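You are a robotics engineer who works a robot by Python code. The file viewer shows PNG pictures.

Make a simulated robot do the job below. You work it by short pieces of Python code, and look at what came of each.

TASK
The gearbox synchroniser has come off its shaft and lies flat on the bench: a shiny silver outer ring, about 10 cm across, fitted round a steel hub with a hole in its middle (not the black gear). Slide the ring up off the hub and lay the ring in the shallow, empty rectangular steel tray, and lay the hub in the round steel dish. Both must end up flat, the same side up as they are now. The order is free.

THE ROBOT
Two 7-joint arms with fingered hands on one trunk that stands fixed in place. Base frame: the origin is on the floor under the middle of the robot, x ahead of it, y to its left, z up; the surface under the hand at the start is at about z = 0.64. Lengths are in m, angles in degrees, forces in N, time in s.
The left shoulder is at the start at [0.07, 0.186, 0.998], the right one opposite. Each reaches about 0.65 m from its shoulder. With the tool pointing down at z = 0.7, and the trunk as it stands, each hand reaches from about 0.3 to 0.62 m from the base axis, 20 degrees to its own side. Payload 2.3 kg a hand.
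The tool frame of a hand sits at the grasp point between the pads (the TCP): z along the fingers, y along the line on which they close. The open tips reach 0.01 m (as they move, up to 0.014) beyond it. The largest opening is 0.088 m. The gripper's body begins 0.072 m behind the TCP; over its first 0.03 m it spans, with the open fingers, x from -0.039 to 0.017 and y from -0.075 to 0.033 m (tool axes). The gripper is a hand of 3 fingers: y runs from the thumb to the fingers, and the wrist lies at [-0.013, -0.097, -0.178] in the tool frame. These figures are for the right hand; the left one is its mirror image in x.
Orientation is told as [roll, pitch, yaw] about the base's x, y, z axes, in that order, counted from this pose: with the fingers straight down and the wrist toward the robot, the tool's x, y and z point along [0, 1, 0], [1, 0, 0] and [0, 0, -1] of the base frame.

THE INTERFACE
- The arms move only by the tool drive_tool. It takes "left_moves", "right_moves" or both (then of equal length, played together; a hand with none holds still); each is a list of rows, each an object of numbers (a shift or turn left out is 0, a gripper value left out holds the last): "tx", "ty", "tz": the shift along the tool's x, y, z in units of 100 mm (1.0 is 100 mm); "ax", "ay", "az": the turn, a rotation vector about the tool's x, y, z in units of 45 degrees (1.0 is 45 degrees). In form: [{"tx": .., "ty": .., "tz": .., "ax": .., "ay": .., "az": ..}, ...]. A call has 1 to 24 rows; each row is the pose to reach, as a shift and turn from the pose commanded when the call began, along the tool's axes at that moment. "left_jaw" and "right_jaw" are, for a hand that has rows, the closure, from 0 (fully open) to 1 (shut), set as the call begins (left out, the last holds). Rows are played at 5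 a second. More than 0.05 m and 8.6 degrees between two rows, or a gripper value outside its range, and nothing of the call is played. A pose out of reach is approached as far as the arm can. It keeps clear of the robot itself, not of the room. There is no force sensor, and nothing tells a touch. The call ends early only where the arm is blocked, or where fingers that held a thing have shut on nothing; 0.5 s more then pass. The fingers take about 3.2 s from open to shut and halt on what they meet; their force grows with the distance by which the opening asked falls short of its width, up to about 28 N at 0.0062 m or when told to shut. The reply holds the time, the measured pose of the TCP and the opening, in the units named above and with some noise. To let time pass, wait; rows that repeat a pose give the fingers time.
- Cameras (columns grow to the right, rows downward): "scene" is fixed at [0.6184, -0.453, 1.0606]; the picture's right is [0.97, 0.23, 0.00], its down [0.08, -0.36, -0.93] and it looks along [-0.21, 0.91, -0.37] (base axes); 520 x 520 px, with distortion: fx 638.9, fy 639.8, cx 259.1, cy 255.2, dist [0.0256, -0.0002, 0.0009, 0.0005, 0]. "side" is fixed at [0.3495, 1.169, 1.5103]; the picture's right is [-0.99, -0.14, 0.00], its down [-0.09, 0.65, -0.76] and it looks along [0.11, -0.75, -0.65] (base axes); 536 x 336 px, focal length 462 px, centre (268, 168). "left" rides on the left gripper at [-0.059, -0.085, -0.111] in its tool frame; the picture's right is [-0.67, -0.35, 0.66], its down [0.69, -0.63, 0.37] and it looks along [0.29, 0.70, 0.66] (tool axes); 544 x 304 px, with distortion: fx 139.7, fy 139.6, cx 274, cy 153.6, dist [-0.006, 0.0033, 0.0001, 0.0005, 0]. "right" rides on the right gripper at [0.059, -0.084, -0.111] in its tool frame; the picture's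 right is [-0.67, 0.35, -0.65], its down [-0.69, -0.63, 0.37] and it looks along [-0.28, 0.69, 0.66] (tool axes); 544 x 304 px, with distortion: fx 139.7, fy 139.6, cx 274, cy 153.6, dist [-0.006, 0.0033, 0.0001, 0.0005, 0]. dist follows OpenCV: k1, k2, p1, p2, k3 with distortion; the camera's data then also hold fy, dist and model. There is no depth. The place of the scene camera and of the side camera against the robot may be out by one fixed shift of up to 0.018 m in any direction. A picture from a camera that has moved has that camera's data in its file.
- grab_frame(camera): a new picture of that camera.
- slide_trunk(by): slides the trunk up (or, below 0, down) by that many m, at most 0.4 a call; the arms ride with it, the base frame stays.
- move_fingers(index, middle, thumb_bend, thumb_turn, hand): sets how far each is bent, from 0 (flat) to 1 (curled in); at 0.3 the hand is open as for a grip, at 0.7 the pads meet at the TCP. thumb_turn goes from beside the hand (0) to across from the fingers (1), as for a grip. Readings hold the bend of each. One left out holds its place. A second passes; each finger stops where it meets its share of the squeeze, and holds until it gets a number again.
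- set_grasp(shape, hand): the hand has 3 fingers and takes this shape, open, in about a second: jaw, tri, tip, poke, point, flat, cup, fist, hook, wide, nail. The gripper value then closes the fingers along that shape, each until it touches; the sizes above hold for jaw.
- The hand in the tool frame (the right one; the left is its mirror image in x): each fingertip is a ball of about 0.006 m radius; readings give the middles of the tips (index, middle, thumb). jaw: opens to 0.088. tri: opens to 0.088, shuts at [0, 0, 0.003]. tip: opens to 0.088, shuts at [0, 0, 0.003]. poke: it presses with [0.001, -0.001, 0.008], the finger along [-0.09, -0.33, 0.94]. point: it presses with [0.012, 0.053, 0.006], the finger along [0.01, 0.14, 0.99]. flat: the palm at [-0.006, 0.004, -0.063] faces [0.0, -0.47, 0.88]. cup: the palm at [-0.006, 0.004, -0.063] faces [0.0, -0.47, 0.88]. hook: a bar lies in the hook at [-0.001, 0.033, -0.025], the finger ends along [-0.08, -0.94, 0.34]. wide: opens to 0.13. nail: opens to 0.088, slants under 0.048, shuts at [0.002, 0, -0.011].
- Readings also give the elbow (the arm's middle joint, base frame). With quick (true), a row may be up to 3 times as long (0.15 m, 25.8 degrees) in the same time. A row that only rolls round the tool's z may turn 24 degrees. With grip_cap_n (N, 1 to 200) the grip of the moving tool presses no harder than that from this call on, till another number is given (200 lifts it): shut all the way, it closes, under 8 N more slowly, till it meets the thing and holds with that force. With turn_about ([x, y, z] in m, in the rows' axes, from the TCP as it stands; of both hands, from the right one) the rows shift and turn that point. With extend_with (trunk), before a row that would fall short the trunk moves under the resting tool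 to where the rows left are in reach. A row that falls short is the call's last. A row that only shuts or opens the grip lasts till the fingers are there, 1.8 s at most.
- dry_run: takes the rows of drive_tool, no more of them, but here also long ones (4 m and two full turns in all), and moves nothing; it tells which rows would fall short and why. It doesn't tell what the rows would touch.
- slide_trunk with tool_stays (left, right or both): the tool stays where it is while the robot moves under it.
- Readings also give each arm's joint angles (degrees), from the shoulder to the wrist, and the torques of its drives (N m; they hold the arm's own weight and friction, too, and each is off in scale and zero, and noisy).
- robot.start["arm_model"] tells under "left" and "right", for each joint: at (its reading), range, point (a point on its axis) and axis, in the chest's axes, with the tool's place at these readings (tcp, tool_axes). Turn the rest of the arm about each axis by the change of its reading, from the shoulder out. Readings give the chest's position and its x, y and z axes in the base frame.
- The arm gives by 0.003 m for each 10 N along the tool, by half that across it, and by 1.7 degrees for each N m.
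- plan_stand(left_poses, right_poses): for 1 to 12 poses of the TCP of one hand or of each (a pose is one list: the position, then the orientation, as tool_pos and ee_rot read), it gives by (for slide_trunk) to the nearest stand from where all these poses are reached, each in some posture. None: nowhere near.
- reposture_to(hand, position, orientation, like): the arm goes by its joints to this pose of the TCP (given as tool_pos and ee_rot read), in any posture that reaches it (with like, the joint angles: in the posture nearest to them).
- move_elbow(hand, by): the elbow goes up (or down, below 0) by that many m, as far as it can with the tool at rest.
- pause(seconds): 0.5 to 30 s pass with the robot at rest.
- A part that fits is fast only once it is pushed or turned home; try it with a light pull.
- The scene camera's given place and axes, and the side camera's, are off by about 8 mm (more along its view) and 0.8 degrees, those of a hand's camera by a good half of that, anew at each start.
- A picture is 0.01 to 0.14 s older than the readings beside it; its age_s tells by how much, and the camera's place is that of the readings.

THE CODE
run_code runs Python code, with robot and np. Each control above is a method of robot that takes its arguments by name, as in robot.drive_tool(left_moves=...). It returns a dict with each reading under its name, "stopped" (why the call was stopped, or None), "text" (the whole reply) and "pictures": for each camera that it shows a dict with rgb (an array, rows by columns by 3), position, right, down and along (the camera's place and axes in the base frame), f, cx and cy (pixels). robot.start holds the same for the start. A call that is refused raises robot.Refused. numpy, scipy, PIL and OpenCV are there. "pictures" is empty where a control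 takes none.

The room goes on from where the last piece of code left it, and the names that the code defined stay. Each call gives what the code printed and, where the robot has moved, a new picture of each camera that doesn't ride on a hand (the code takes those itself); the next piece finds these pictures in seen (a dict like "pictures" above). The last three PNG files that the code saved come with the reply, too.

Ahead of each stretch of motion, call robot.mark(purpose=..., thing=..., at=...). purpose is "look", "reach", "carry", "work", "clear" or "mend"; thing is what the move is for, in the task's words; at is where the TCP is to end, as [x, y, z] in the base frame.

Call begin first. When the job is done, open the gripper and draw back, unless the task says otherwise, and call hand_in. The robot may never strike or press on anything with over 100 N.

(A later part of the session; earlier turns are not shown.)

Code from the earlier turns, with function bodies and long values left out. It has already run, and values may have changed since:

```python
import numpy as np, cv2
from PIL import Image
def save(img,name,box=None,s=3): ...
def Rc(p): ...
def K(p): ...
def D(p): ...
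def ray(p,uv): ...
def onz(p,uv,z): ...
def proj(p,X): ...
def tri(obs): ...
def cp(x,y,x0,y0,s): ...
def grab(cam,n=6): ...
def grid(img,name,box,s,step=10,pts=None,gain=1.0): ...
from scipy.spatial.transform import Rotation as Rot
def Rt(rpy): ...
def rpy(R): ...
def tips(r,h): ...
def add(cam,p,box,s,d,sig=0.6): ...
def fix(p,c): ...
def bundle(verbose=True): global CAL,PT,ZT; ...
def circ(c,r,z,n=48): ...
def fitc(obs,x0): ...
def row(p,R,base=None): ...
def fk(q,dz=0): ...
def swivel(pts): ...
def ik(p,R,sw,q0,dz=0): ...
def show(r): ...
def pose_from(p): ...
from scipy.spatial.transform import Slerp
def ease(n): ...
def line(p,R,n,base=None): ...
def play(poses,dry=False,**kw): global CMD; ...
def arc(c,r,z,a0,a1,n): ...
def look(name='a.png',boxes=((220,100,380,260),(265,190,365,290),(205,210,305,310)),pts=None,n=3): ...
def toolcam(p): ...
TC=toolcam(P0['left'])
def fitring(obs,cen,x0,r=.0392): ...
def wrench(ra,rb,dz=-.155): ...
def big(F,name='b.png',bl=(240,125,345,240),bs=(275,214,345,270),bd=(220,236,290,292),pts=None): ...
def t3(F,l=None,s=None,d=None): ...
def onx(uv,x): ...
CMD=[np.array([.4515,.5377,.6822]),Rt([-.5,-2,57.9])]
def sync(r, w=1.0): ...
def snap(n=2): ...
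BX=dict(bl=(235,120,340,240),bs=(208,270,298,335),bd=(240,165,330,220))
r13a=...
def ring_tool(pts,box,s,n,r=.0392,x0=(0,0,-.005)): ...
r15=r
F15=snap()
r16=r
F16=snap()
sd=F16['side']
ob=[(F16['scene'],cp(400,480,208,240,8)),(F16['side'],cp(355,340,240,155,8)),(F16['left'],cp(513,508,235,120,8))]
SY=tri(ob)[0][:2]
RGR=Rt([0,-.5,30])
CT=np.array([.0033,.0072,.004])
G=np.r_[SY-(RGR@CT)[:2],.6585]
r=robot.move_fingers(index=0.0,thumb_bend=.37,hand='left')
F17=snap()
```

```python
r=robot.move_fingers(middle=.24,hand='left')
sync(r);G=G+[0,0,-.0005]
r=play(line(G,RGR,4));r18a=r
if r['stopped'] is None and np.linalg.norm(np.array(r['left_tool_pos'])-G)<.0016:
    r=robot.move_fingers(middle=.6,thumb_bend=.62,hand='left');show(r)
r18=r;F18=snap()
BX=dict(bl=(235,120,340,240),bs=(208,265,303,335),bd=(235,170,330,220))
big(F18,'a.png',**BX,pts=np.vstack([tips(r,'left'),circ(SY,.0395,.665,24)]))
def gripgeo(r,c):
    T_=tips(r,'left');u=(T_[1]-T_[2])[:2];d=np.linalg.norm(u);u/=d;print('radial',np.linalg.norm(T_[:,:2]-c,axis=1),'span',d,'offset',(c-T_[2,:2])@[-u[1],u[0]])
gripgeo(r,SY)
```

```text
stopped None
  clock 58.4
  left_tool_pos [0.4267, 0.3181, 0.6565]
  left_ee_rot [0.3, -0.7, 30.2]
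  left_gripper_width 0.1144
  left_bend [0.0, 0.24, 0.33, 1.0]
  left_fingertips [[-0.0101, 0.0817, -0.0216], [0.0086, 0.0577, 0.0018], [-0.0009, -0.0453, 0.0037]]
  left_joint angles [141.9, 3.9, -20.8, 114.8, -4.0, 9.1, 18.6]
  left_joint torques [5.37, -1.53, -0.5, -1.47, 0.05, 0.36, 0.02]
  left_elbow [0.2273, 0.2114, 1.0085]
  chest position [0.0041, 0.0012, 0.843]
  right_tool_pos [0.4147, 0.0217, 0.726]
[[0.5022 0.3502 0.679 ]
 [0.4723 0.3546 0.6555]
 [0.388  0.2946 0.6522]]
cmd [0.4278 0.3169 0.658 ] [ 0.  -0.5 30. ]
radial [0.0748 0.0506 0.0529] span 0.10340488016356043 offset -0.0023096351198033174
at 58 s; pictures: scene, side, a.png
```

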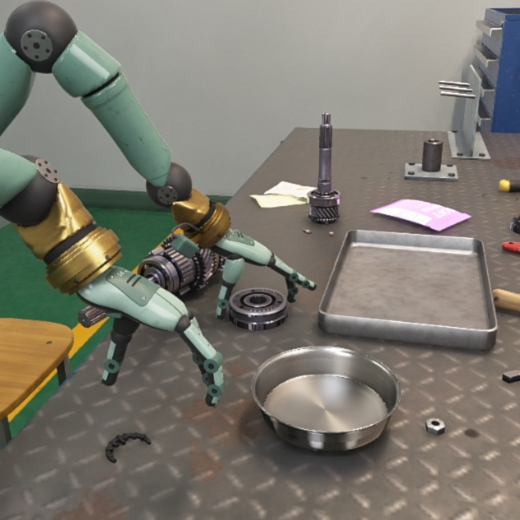

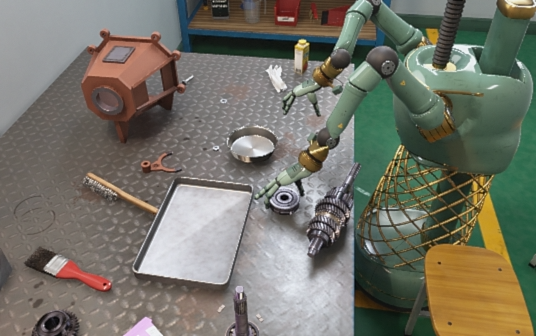

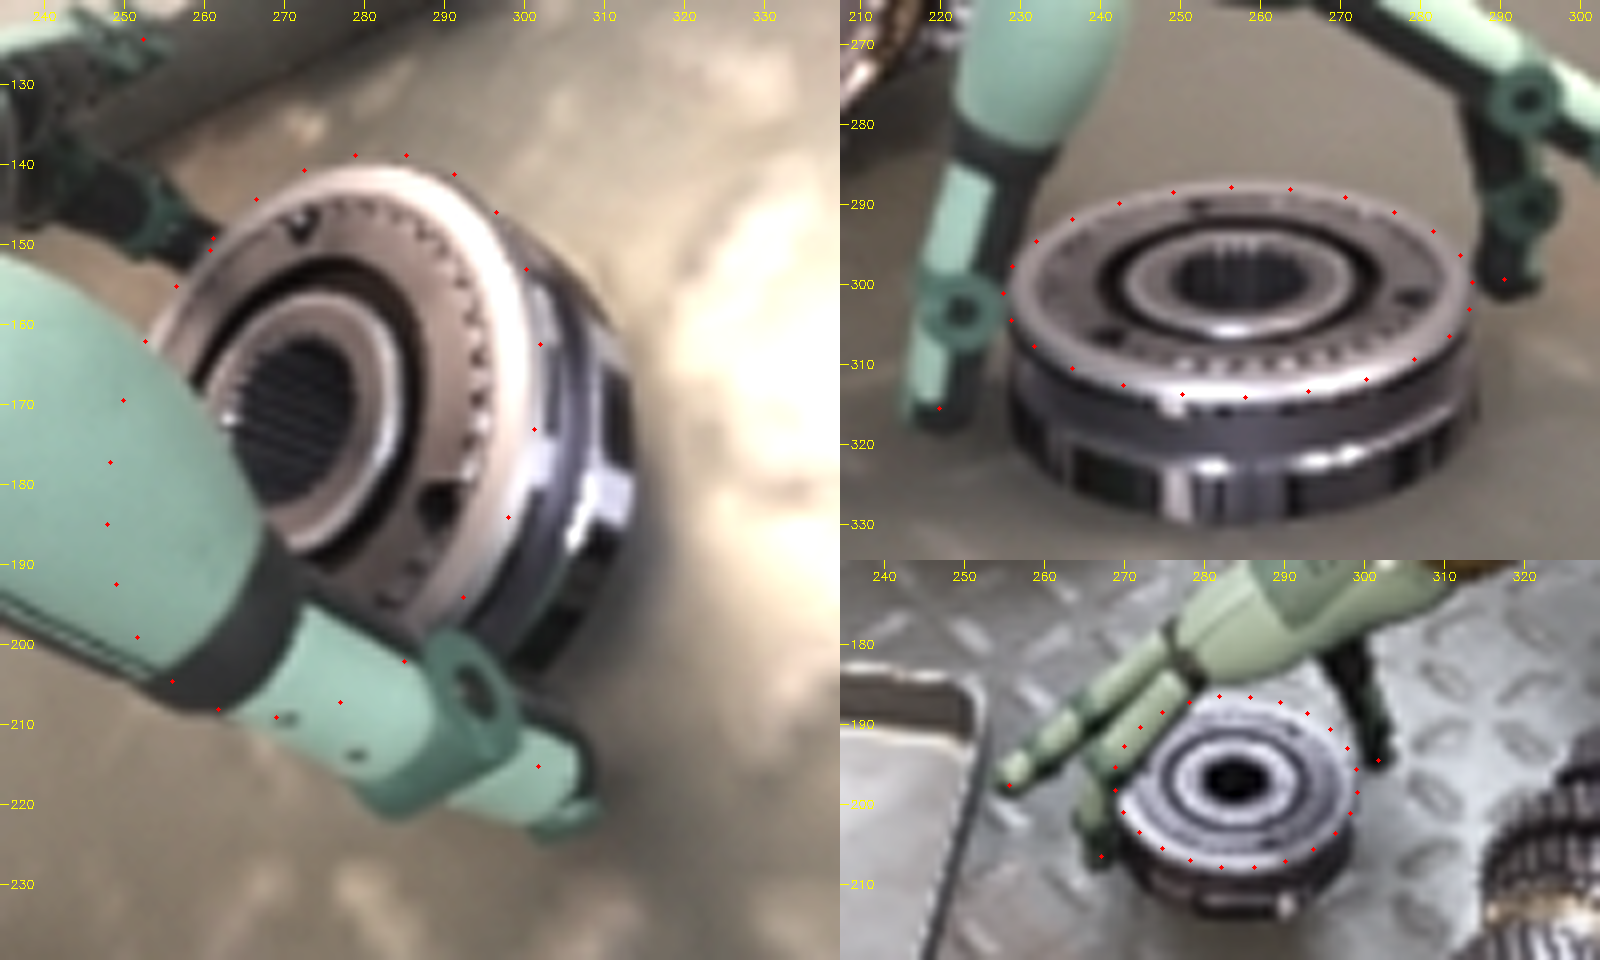

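```python
r=robot.move_fingers(middle=.6,thumb_bend=.62,hand='left');show(r)
r19=r;F19=snap()
big(F19,'a.png',**BX,pts=np.vstack([tips(r,'left'),circ(SY,.0395,.665,24)]))
gripgeo(r,SY);print('force',wrench(r18a,r))
```

```text
stopped None
  clock 59.5
  left_tool_pos [0.4266, 0.3177, 0.6568]
  left_ee_rot [0.3, -0.8, 30.0]
  left_gripper_width 0.1092
  left_bend [0.0, 0.33, 0.09, 0.99]
  left_fingertips [[-0.0101, 0.0817, -0.0216], [0.0115, 0.0477, 0.0047], [-0.0017, -0.0384, 0.0041]]
  left_joint angles [142.0, 3.9, -20.8, 114.7, -4.0, 9.1, 18.5]
  left_joint torques [3.78, -1.28, -0.66, -0.35, 0.06, -0.01, 0.01]
  left_elbow [0.2268, 0.208, 1.0091]
  chest position [0.0043, 0.0009, 0.843]
  right_tool_pos [0.4148, 0.0215, 0.7259]
[[0.5022 0.3496 0.6795]
 [0.4622 0.3516 0.6528]
 [0.3942 0.2971 0.6522]]
radial [0.0745 0.041  0.0463] span 0.08710544949413912 offset -0.003374267681221526
force [ 0.7303 -0.6136  3.8942]
at 60 s; pictures: scene, side, a.png
```

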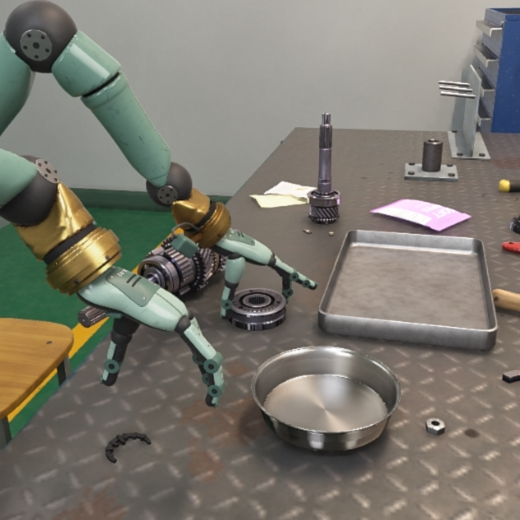

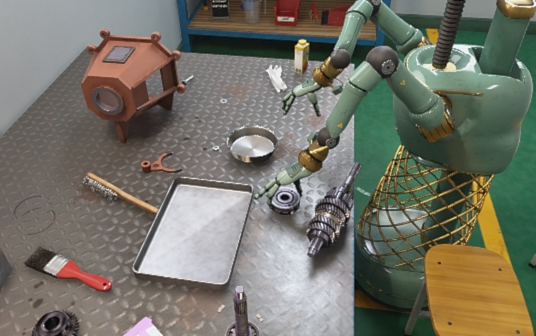

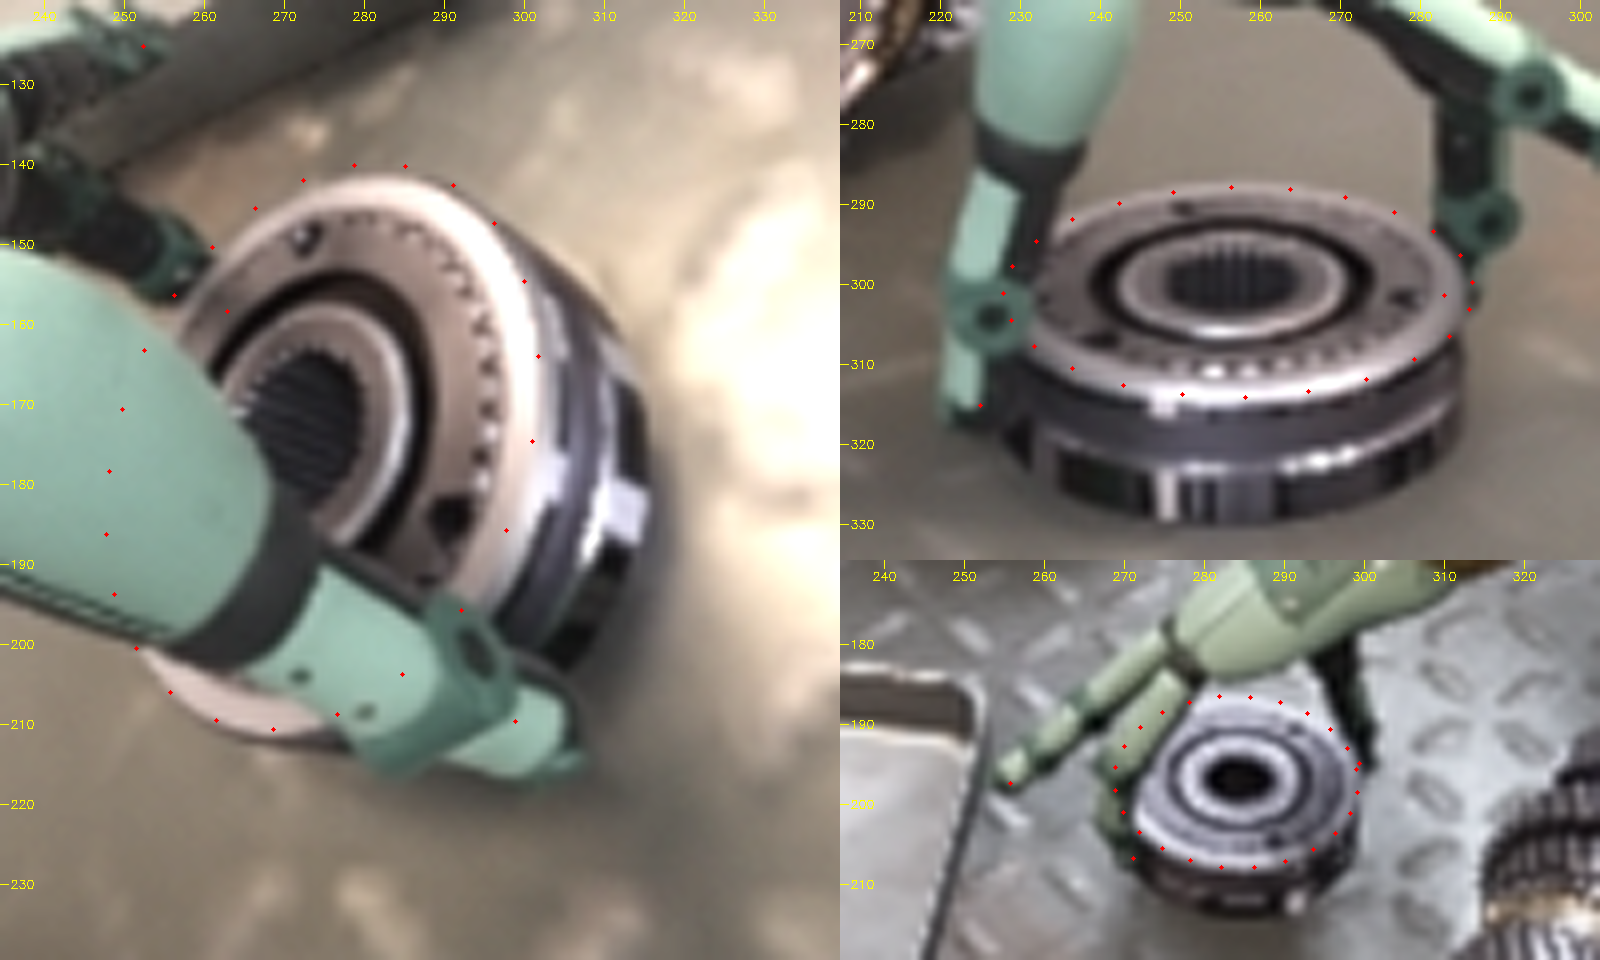

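```python
def onzt(uv,z):
    d=ray(TC,uv);return TC['position']+d*(z-TC['position'][2])/d[2]
print(onzt(cp(315,418,235,120,8),-.0056),onzt(cp(305,425,235,120,8),-.007))
G=CMD[0].copy()
robot.mark(purpose='work',thing='silver outer ring, slid up off the hub',at=[float(a) for a in G+[0,0,.055]])
r=play(line(G+[0,0,.010],RGR,4));r20=r
print('force on hand',wrench(r18a,r))
F20=snap()
big(F20,'a.png',**BX,pts=np.vstack([tips(r,'left')]))
def anag(A,B,box,s=6):
    a=cv2.cvtColor(A['rgb'],cv2.COLOR_RGB2GRAY);b=cv2.cvtColor(B['rgb'],cv2.COLOR_RGB2GRAY)
    return grid(np.dstack([a,b,b]),None,box,s,20)
def cmp(A,B,name='b.png'):
    Image.fromarray(np.hstack([anag(A['left'],B['left'],(235,120,340,240)),anag(A['scene'],B['scene'],(208,225,303,345))])).save(name)
cmp(F19,F20)
```

```text
[ 0.0004  0.0067 -0.0056] [ 0.0015  0.0058 -0.007 ]
stopped None
  clock 60.6
  left_tool_pos [0.4269, 0.3177, 0.6673]
  left_ee_rot [0.2, -0.5, 30.0]
  left_gripper_width 0.1099
  left_bend [0.0, 0.33, 0.07, 0.99]
  left_fingertips [[-0.0101, 0.0817, -0.0216], [0.0123, 0.0464, 0.0037], [-0.0017, -0.0403, 0.0041]]
  left_joint angles [144.0, 3.5, -20.9, 114.8, -4.1, 7.0, 18.4]
  left_joint torques [5.91, -1.65, -0.57, -2.33, 0.07, 0.59, 0.05]
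  left_elbow [0.2214, 0.2079, 1.0121]
  chest position [0.0046, 0.0023, 0.8426]
  right_tool_pos [0.4148, 0.0217, 0.7261]
[[0.5026 0.3496 0.6896]
 [0.461  0.3516 0.664 ]
 [0.3929 0.2961 0.6628]]
cmd [0.4278 0.3169 0.668 ] [ 0.  -0.5 30. ]
force on hand [-1.7064 -0.6242 -0.6781]
at 61 s; pictures: scene, side, a.png, b.png
```

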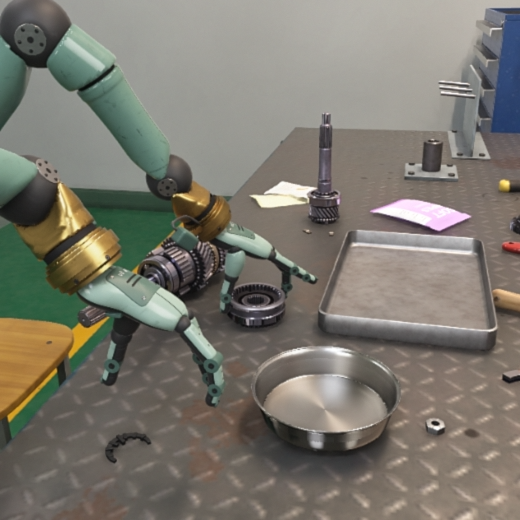

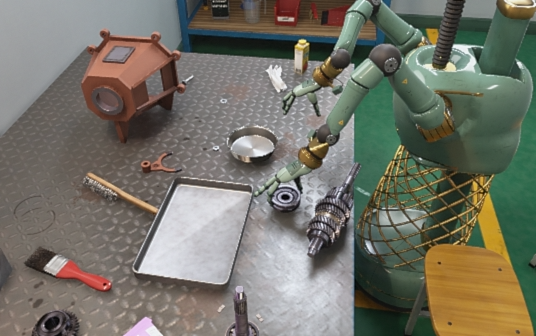

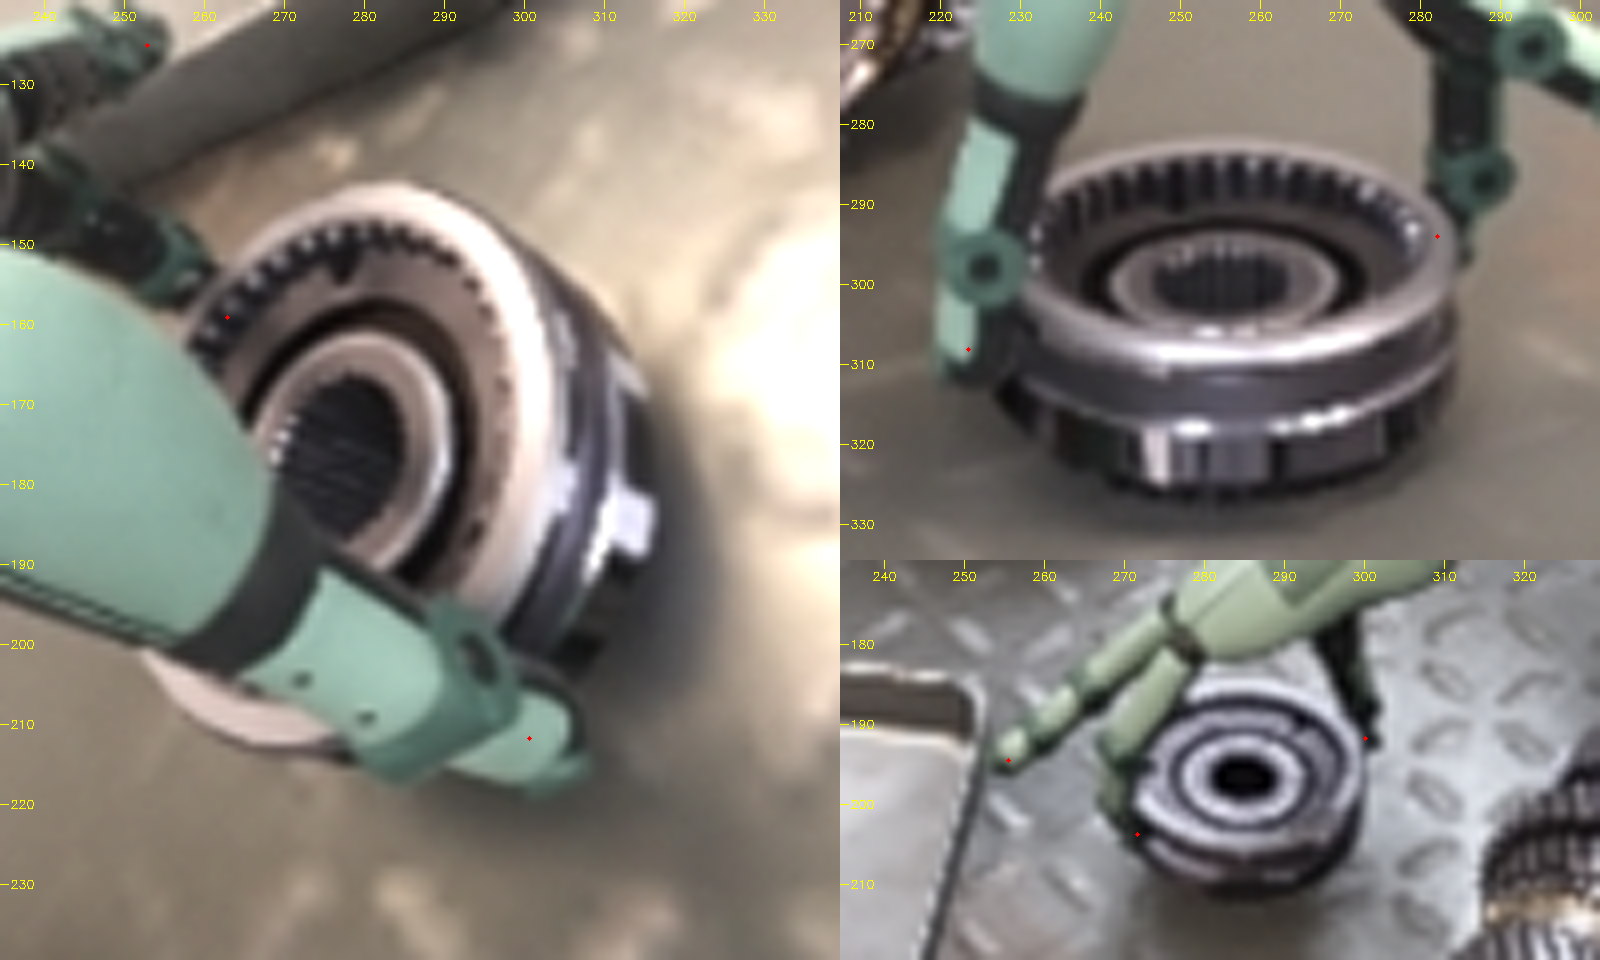

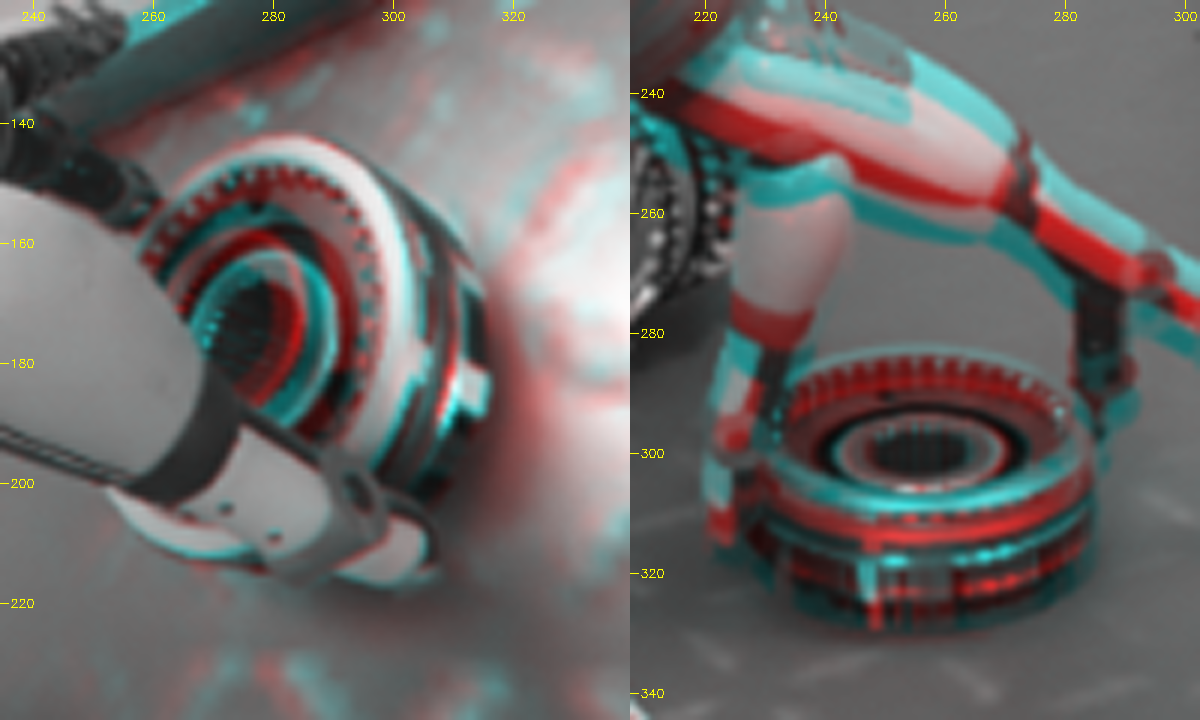

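```python
r=play(line(G+[0,0,.020],RGR,4));r21=r
print('force on hand',wrench(r18a,r))
F21=snap()
BX=dict(bl=(235,120,340,240),bs=(208,255,303,335),bd=(235,170,330,220))
big(F21,'a.png',**BX,pts=np.vstack([tips(r,'left')]))
cmp(F20,F21)
```

```text
stopped None
  clock 61.7
  left_tool_pos [0.4283, 0.3167, 0.6757]
  left_ee_rot [0.2, -0.6, 30.0]
  left_gripper_width 0.1104
  left_bend [0.0, 0.34, 0.07, 0.99]
  left_fingertips [[-0.0101, 0.0817, -0.0216], [0.0123, 0.0464, 0.0037], [-0.0017, -0.0403, 0.0041]]
  left_joint angles [145.9, 3.3, -21.0, 114.6, -4.4, 4.9, 18.2]
  left_joint torques [5.39, -1.73, -0.57, -2.48, 0.08, 0.63, 0.06]
  left_elbow [0.2157, 0.2066, 1.0161]
  chest position [0.0044, 0.0022, 0.8426]
  right_tool_pos [0.4147, 0.0217, 0.7261]
[[0.5039 0.3486 0.6981]
 [0.4624 0.3506 0.6725]
 [0.3943 0.2951 0.6712]]
cmd [0.4278 0.3169 0.678 ] [ 0.  -0.5 30. ]
force on hand [-3.2263 -1.2705  1.2315]
at 62 s; pictures: scene, side, a.png, b.png
```

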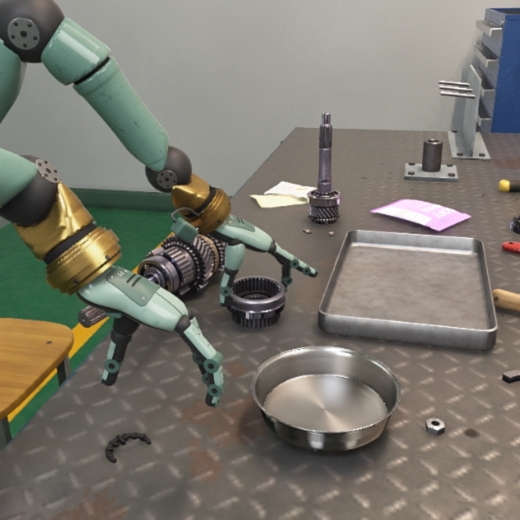

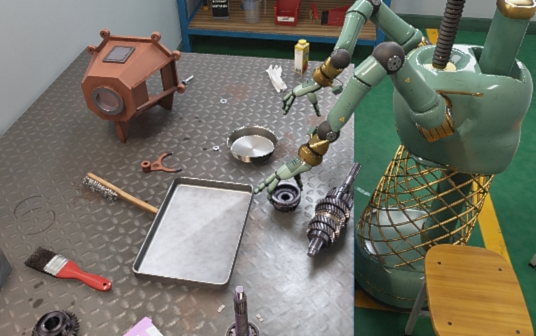

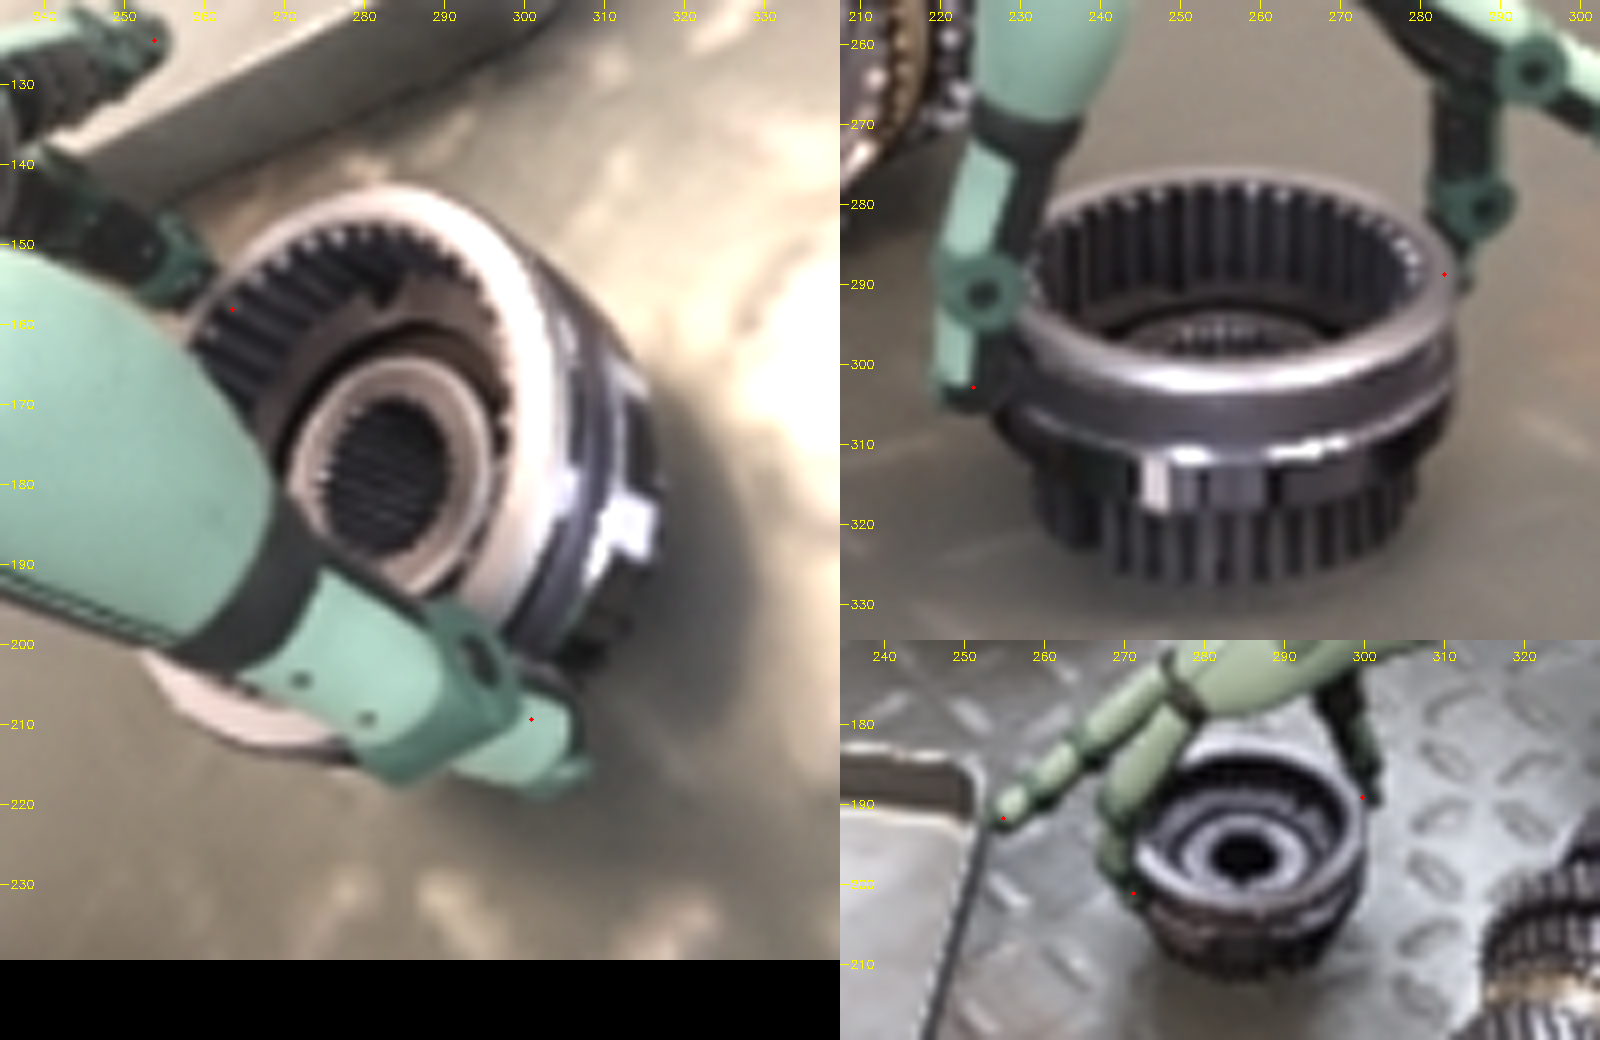

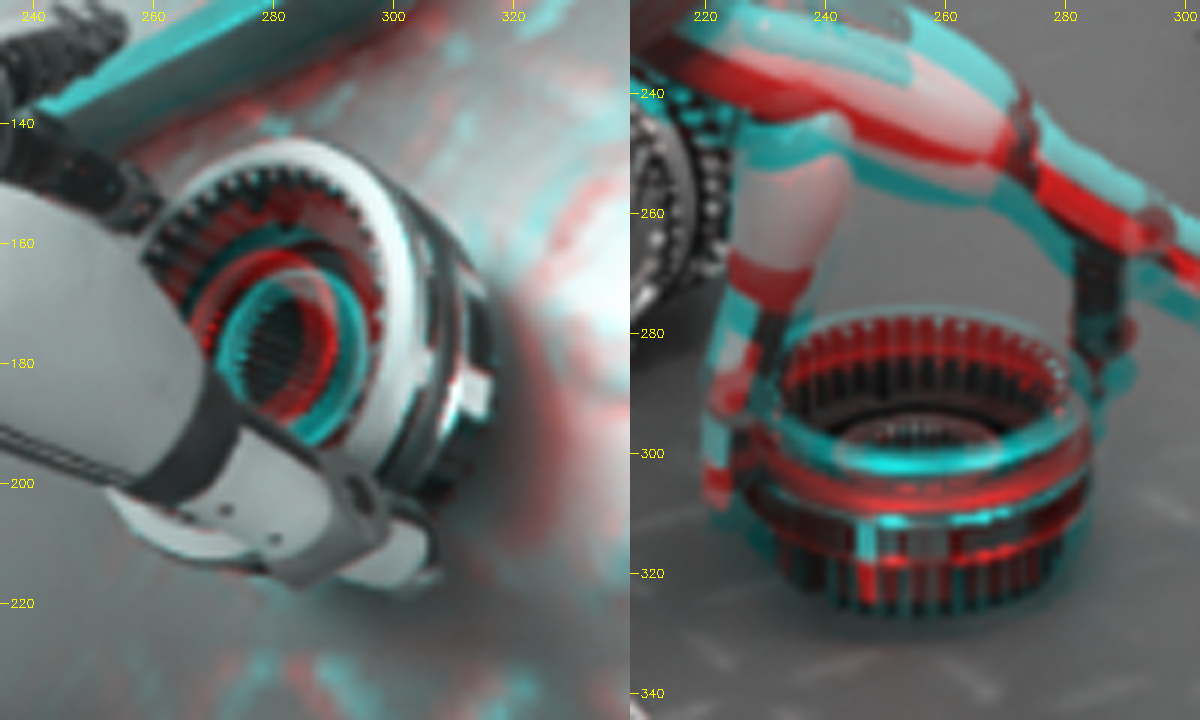

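```python
r=play(line(G+[0,0,.031],RGR,5));r22=r
F22=snap()
BX=dict(bl=(235,120,340,240),bs=(208,250,303,335),bd=(235,165,330,220))
big(F22,'a.png',**BX,pts=np.vstack([tips(r,'left')]))
cmp(F21,F22)
```

```text
stopped None
  clock 63.0
  left_tool_pos [0.4267, 0.318, 0.687]
  left_ee_rot [0.2, -0.6, 30.0]
  left_gripper_width 0.1104
  left_bend [0.0, 0.34, 0.06, 0.99]
  left_fingertips [[-0.0101, 0.0817, -0.0216], [0.0123, 0.045, 0.004], [-0.0017, -0.0403, 0.0041]]
  left_joint angles [148.3, 3.1, -21.2, 114.5, -4.7, 2.6, 17.9]
  left_joint torques [5.68, -1.84, -0.52, -2.16, 0.08, 0.63, 0.03]
  left_elbow [0.2083, 0.2067, 1.0244]
  chest position [0.0045, 0.0022, 0.8426]
  right_tool_pos [0.4149, 0.0217, 0.726]
[[0.5023 0.3499 0.7094]
 [0.4595 0.3512 0.6835]
 [0.3927 0.2964 0.6825]]
cmd [0.4278 0.3169 0.689 ] [ 0.  -0.5 30. ]
at 63 s; pictures: scene, side, a.png, b.png
```

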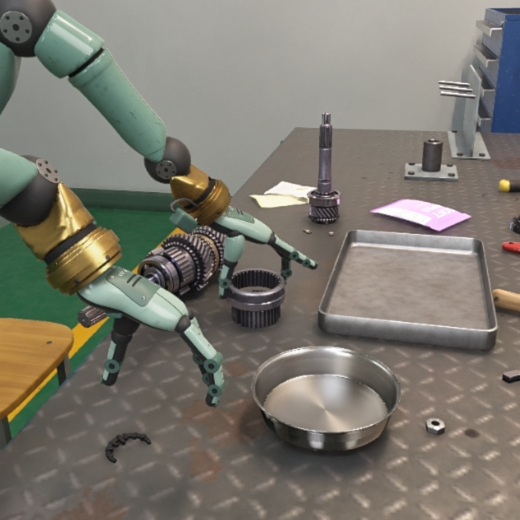

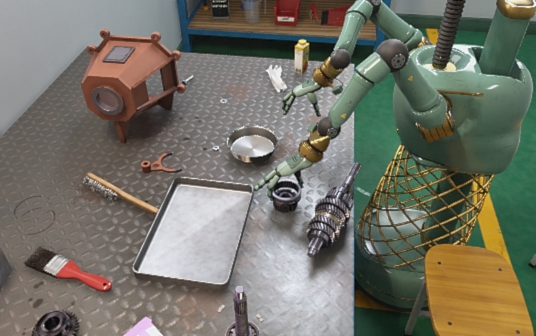

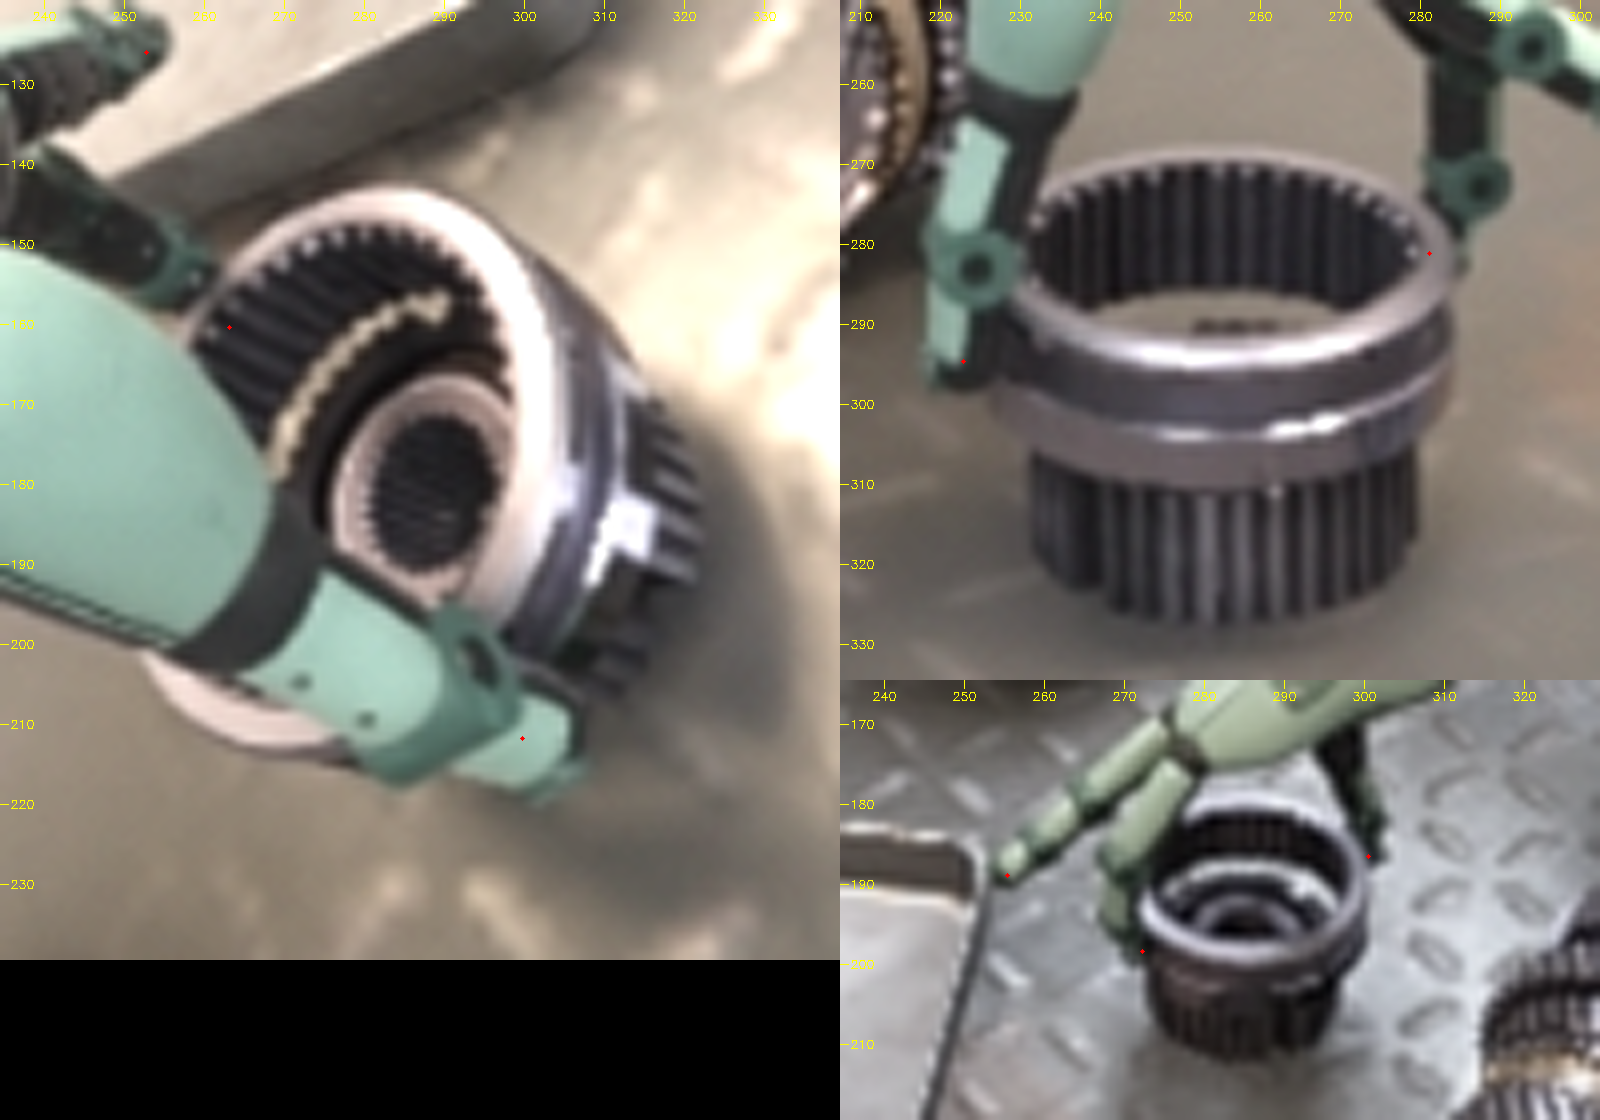

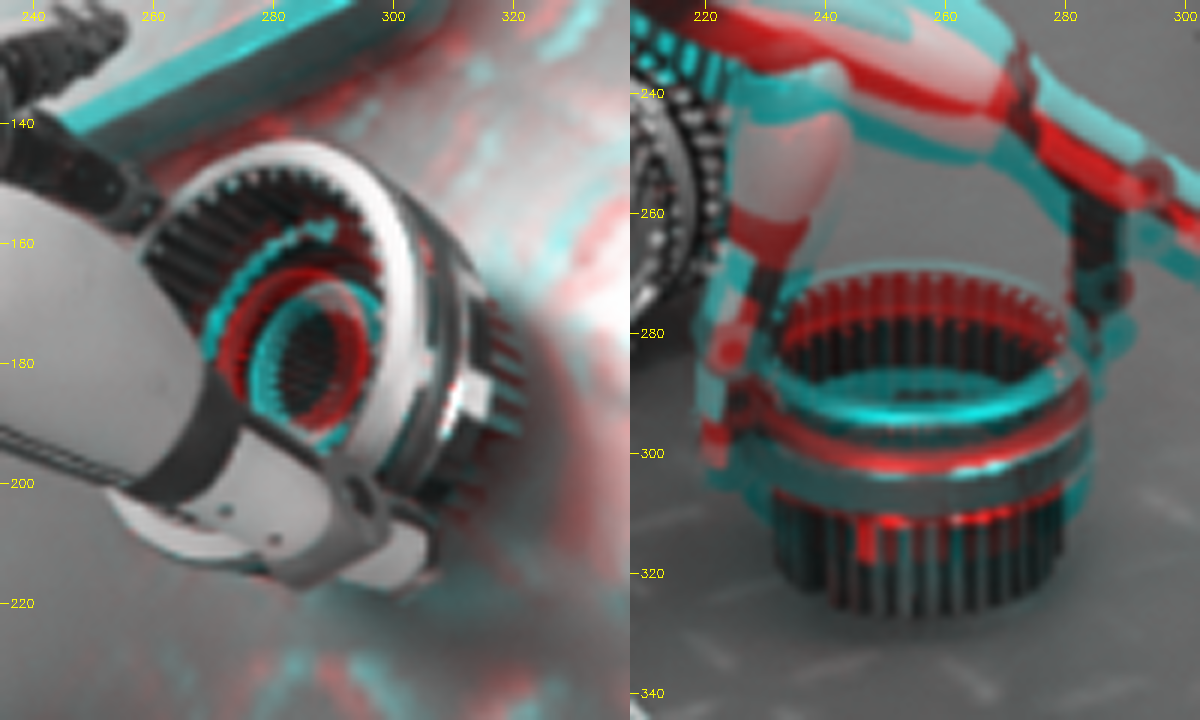

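```python
sd=F22['side'];sc=F22['scene']
print('left wall',[onz(sd,cp(*a,120,150,5),.670)[:2] for a in [(663,200),(597,450),(547,640)]])
nw=[onz(sd,cp(*a,120,150,5),.670) for a in [(640,173),(470,153),(300,135)]];print('near wall',nw)
for a,w in zip([(635,212),(470,193),(305,175)],nw):
    d=ray(sd,cp(*a,120,150,5));print('floor',sd['position']+d*(w[1]+.003-sd['position'][1])/d[1])
RT=Rt([0,-.8,26]);RC=np.array([.580,.360])
GT=np.r_[RC-(RT@[.002,.004,0])[:2],.661]
def spline(W,Rs,n):
    # smooth path through way points, eased in time
    from scipy.interpolate import PchipInterpolator
    W=np.array([CMD[0]]+list(W));s=np.r_[0,np.cumsum(np.linalg.norm(np.diff(W,axis=0),axis=1))];s/=s[-1]
    f=PchipInterpolator(s,W);sl=Slerp(s,Rot.from_matrix([CMD[1]]+list(Rs)))
    t=np.arange(1,n+1)/n;e=np.minimum(.2*t+.8*(3*t**2-2*t**3),1)
    return [(f(x),sl(x).as_matrix()) for x in e]
path=spline([CMD[0]+[.025,.005,.022],GT+[-.012,-.003,.050],GT+[0,0,.016]],[RGR,RT,RT],17)
for p,R in path: print(p)
if play(path+[(GT,RT)],dry=True):
    robot.mark(purpose='carry',thing='silver outer ring, to the rectangular steel tray',at=[float(a) for a in GT])
    r=play(path);r23=r
    F23=snap()
    BT=dict(bl=(235,120,340,240),bs=(310,245,420,335),bd=(190,160,300,225))
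    big(F23,'a.png',**BT,pts=np.vstack([tips(r,'left')]))
    cmp(F22,F23)
```

```text
left wall [array([0.5179, 0.3128]), array([0.5201, 0.4844]), array([0.5215, 0.5924])]
near wall [array([0.5335, 0.294 , 0.67  ]), array([0.6266, 0.2914, 0.67  ]), array([0.7211, 0.2902, 0.67  ])]
floor [0.5365 0.297  0.6436]
floor [0.6281 0.2944 0.643 ]
floor [0.721  0.2932 0.6431]
[0.4304 0.3173 0.6921]
[0.4349 0.3182 0.6977]
[0.4413 0.3194 0.7049]
[0.4496 0.3212 0.7105]
[0.4602 0.3236 0.711 ]
[0.4738 0.3271 0.711 ]
[0.4898 0.3315 0.711 ]
[0.5071 0.3365 0.711 ]
[0.5243 0.3415 0.711 ]
[0.5399 0.3462 0.711 ]
[0.5529 0.35   0.711 ]
[0.5622 0.3526 0.711 ]
[0.5681 0.3542 0.7092]
[0.5722 0.3552 0.7002]
[0.575  0.3559 0.6896]
[0.5765 0.3563 0.6814]
[0.5773 0.3564 0.677 ]
every row is in reach
left fingertips at the last pose, as now bent (base frame): [[0.655, 0.383, 0.683], [0.612, 0.387, 0.657], [0.542, 0.337, 0.655]]
stopped None
  clock 66.9
  left_tool_pos [0.5788, 0.3569, 0.676]
  left_ee_rot [0.2, -0.9, 26.1]
  left_gripper_width 0.1104
  left_bend [0.0, 0.34, 0.06, 0.99]
  left_fingertips [[-0.0101, 0.0817, -0.0216], [0.0123, 0.045, 0.004], [-0.0017, -0.0403, 0.0041]]
  left_joint angles [110.9, 16.2, -9.7, 38.0, -3.9, -34.2, 11.1]
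  left_joint torques [8.92, -1.19, -0.22, -3.07, -0.01, 0.75, 0.03]
  left_elbow [0.2828, 0.2558, 0.8989]
  chest position [0.0052, 0.0022, 0.8422]
  right_tool_pos [0.415, 0.0218, 0.726]
[[0.6563 0.3836 0.6988]
 [0.6138 0.3878 0.6728]
 [0.5434 0.3377 0.6713]]
cmd [0.5773 0.3564 0.677 ] [ 0.  -0.8 26. ]
at 67 s; pictures: scene, side, a.png, b.png
```

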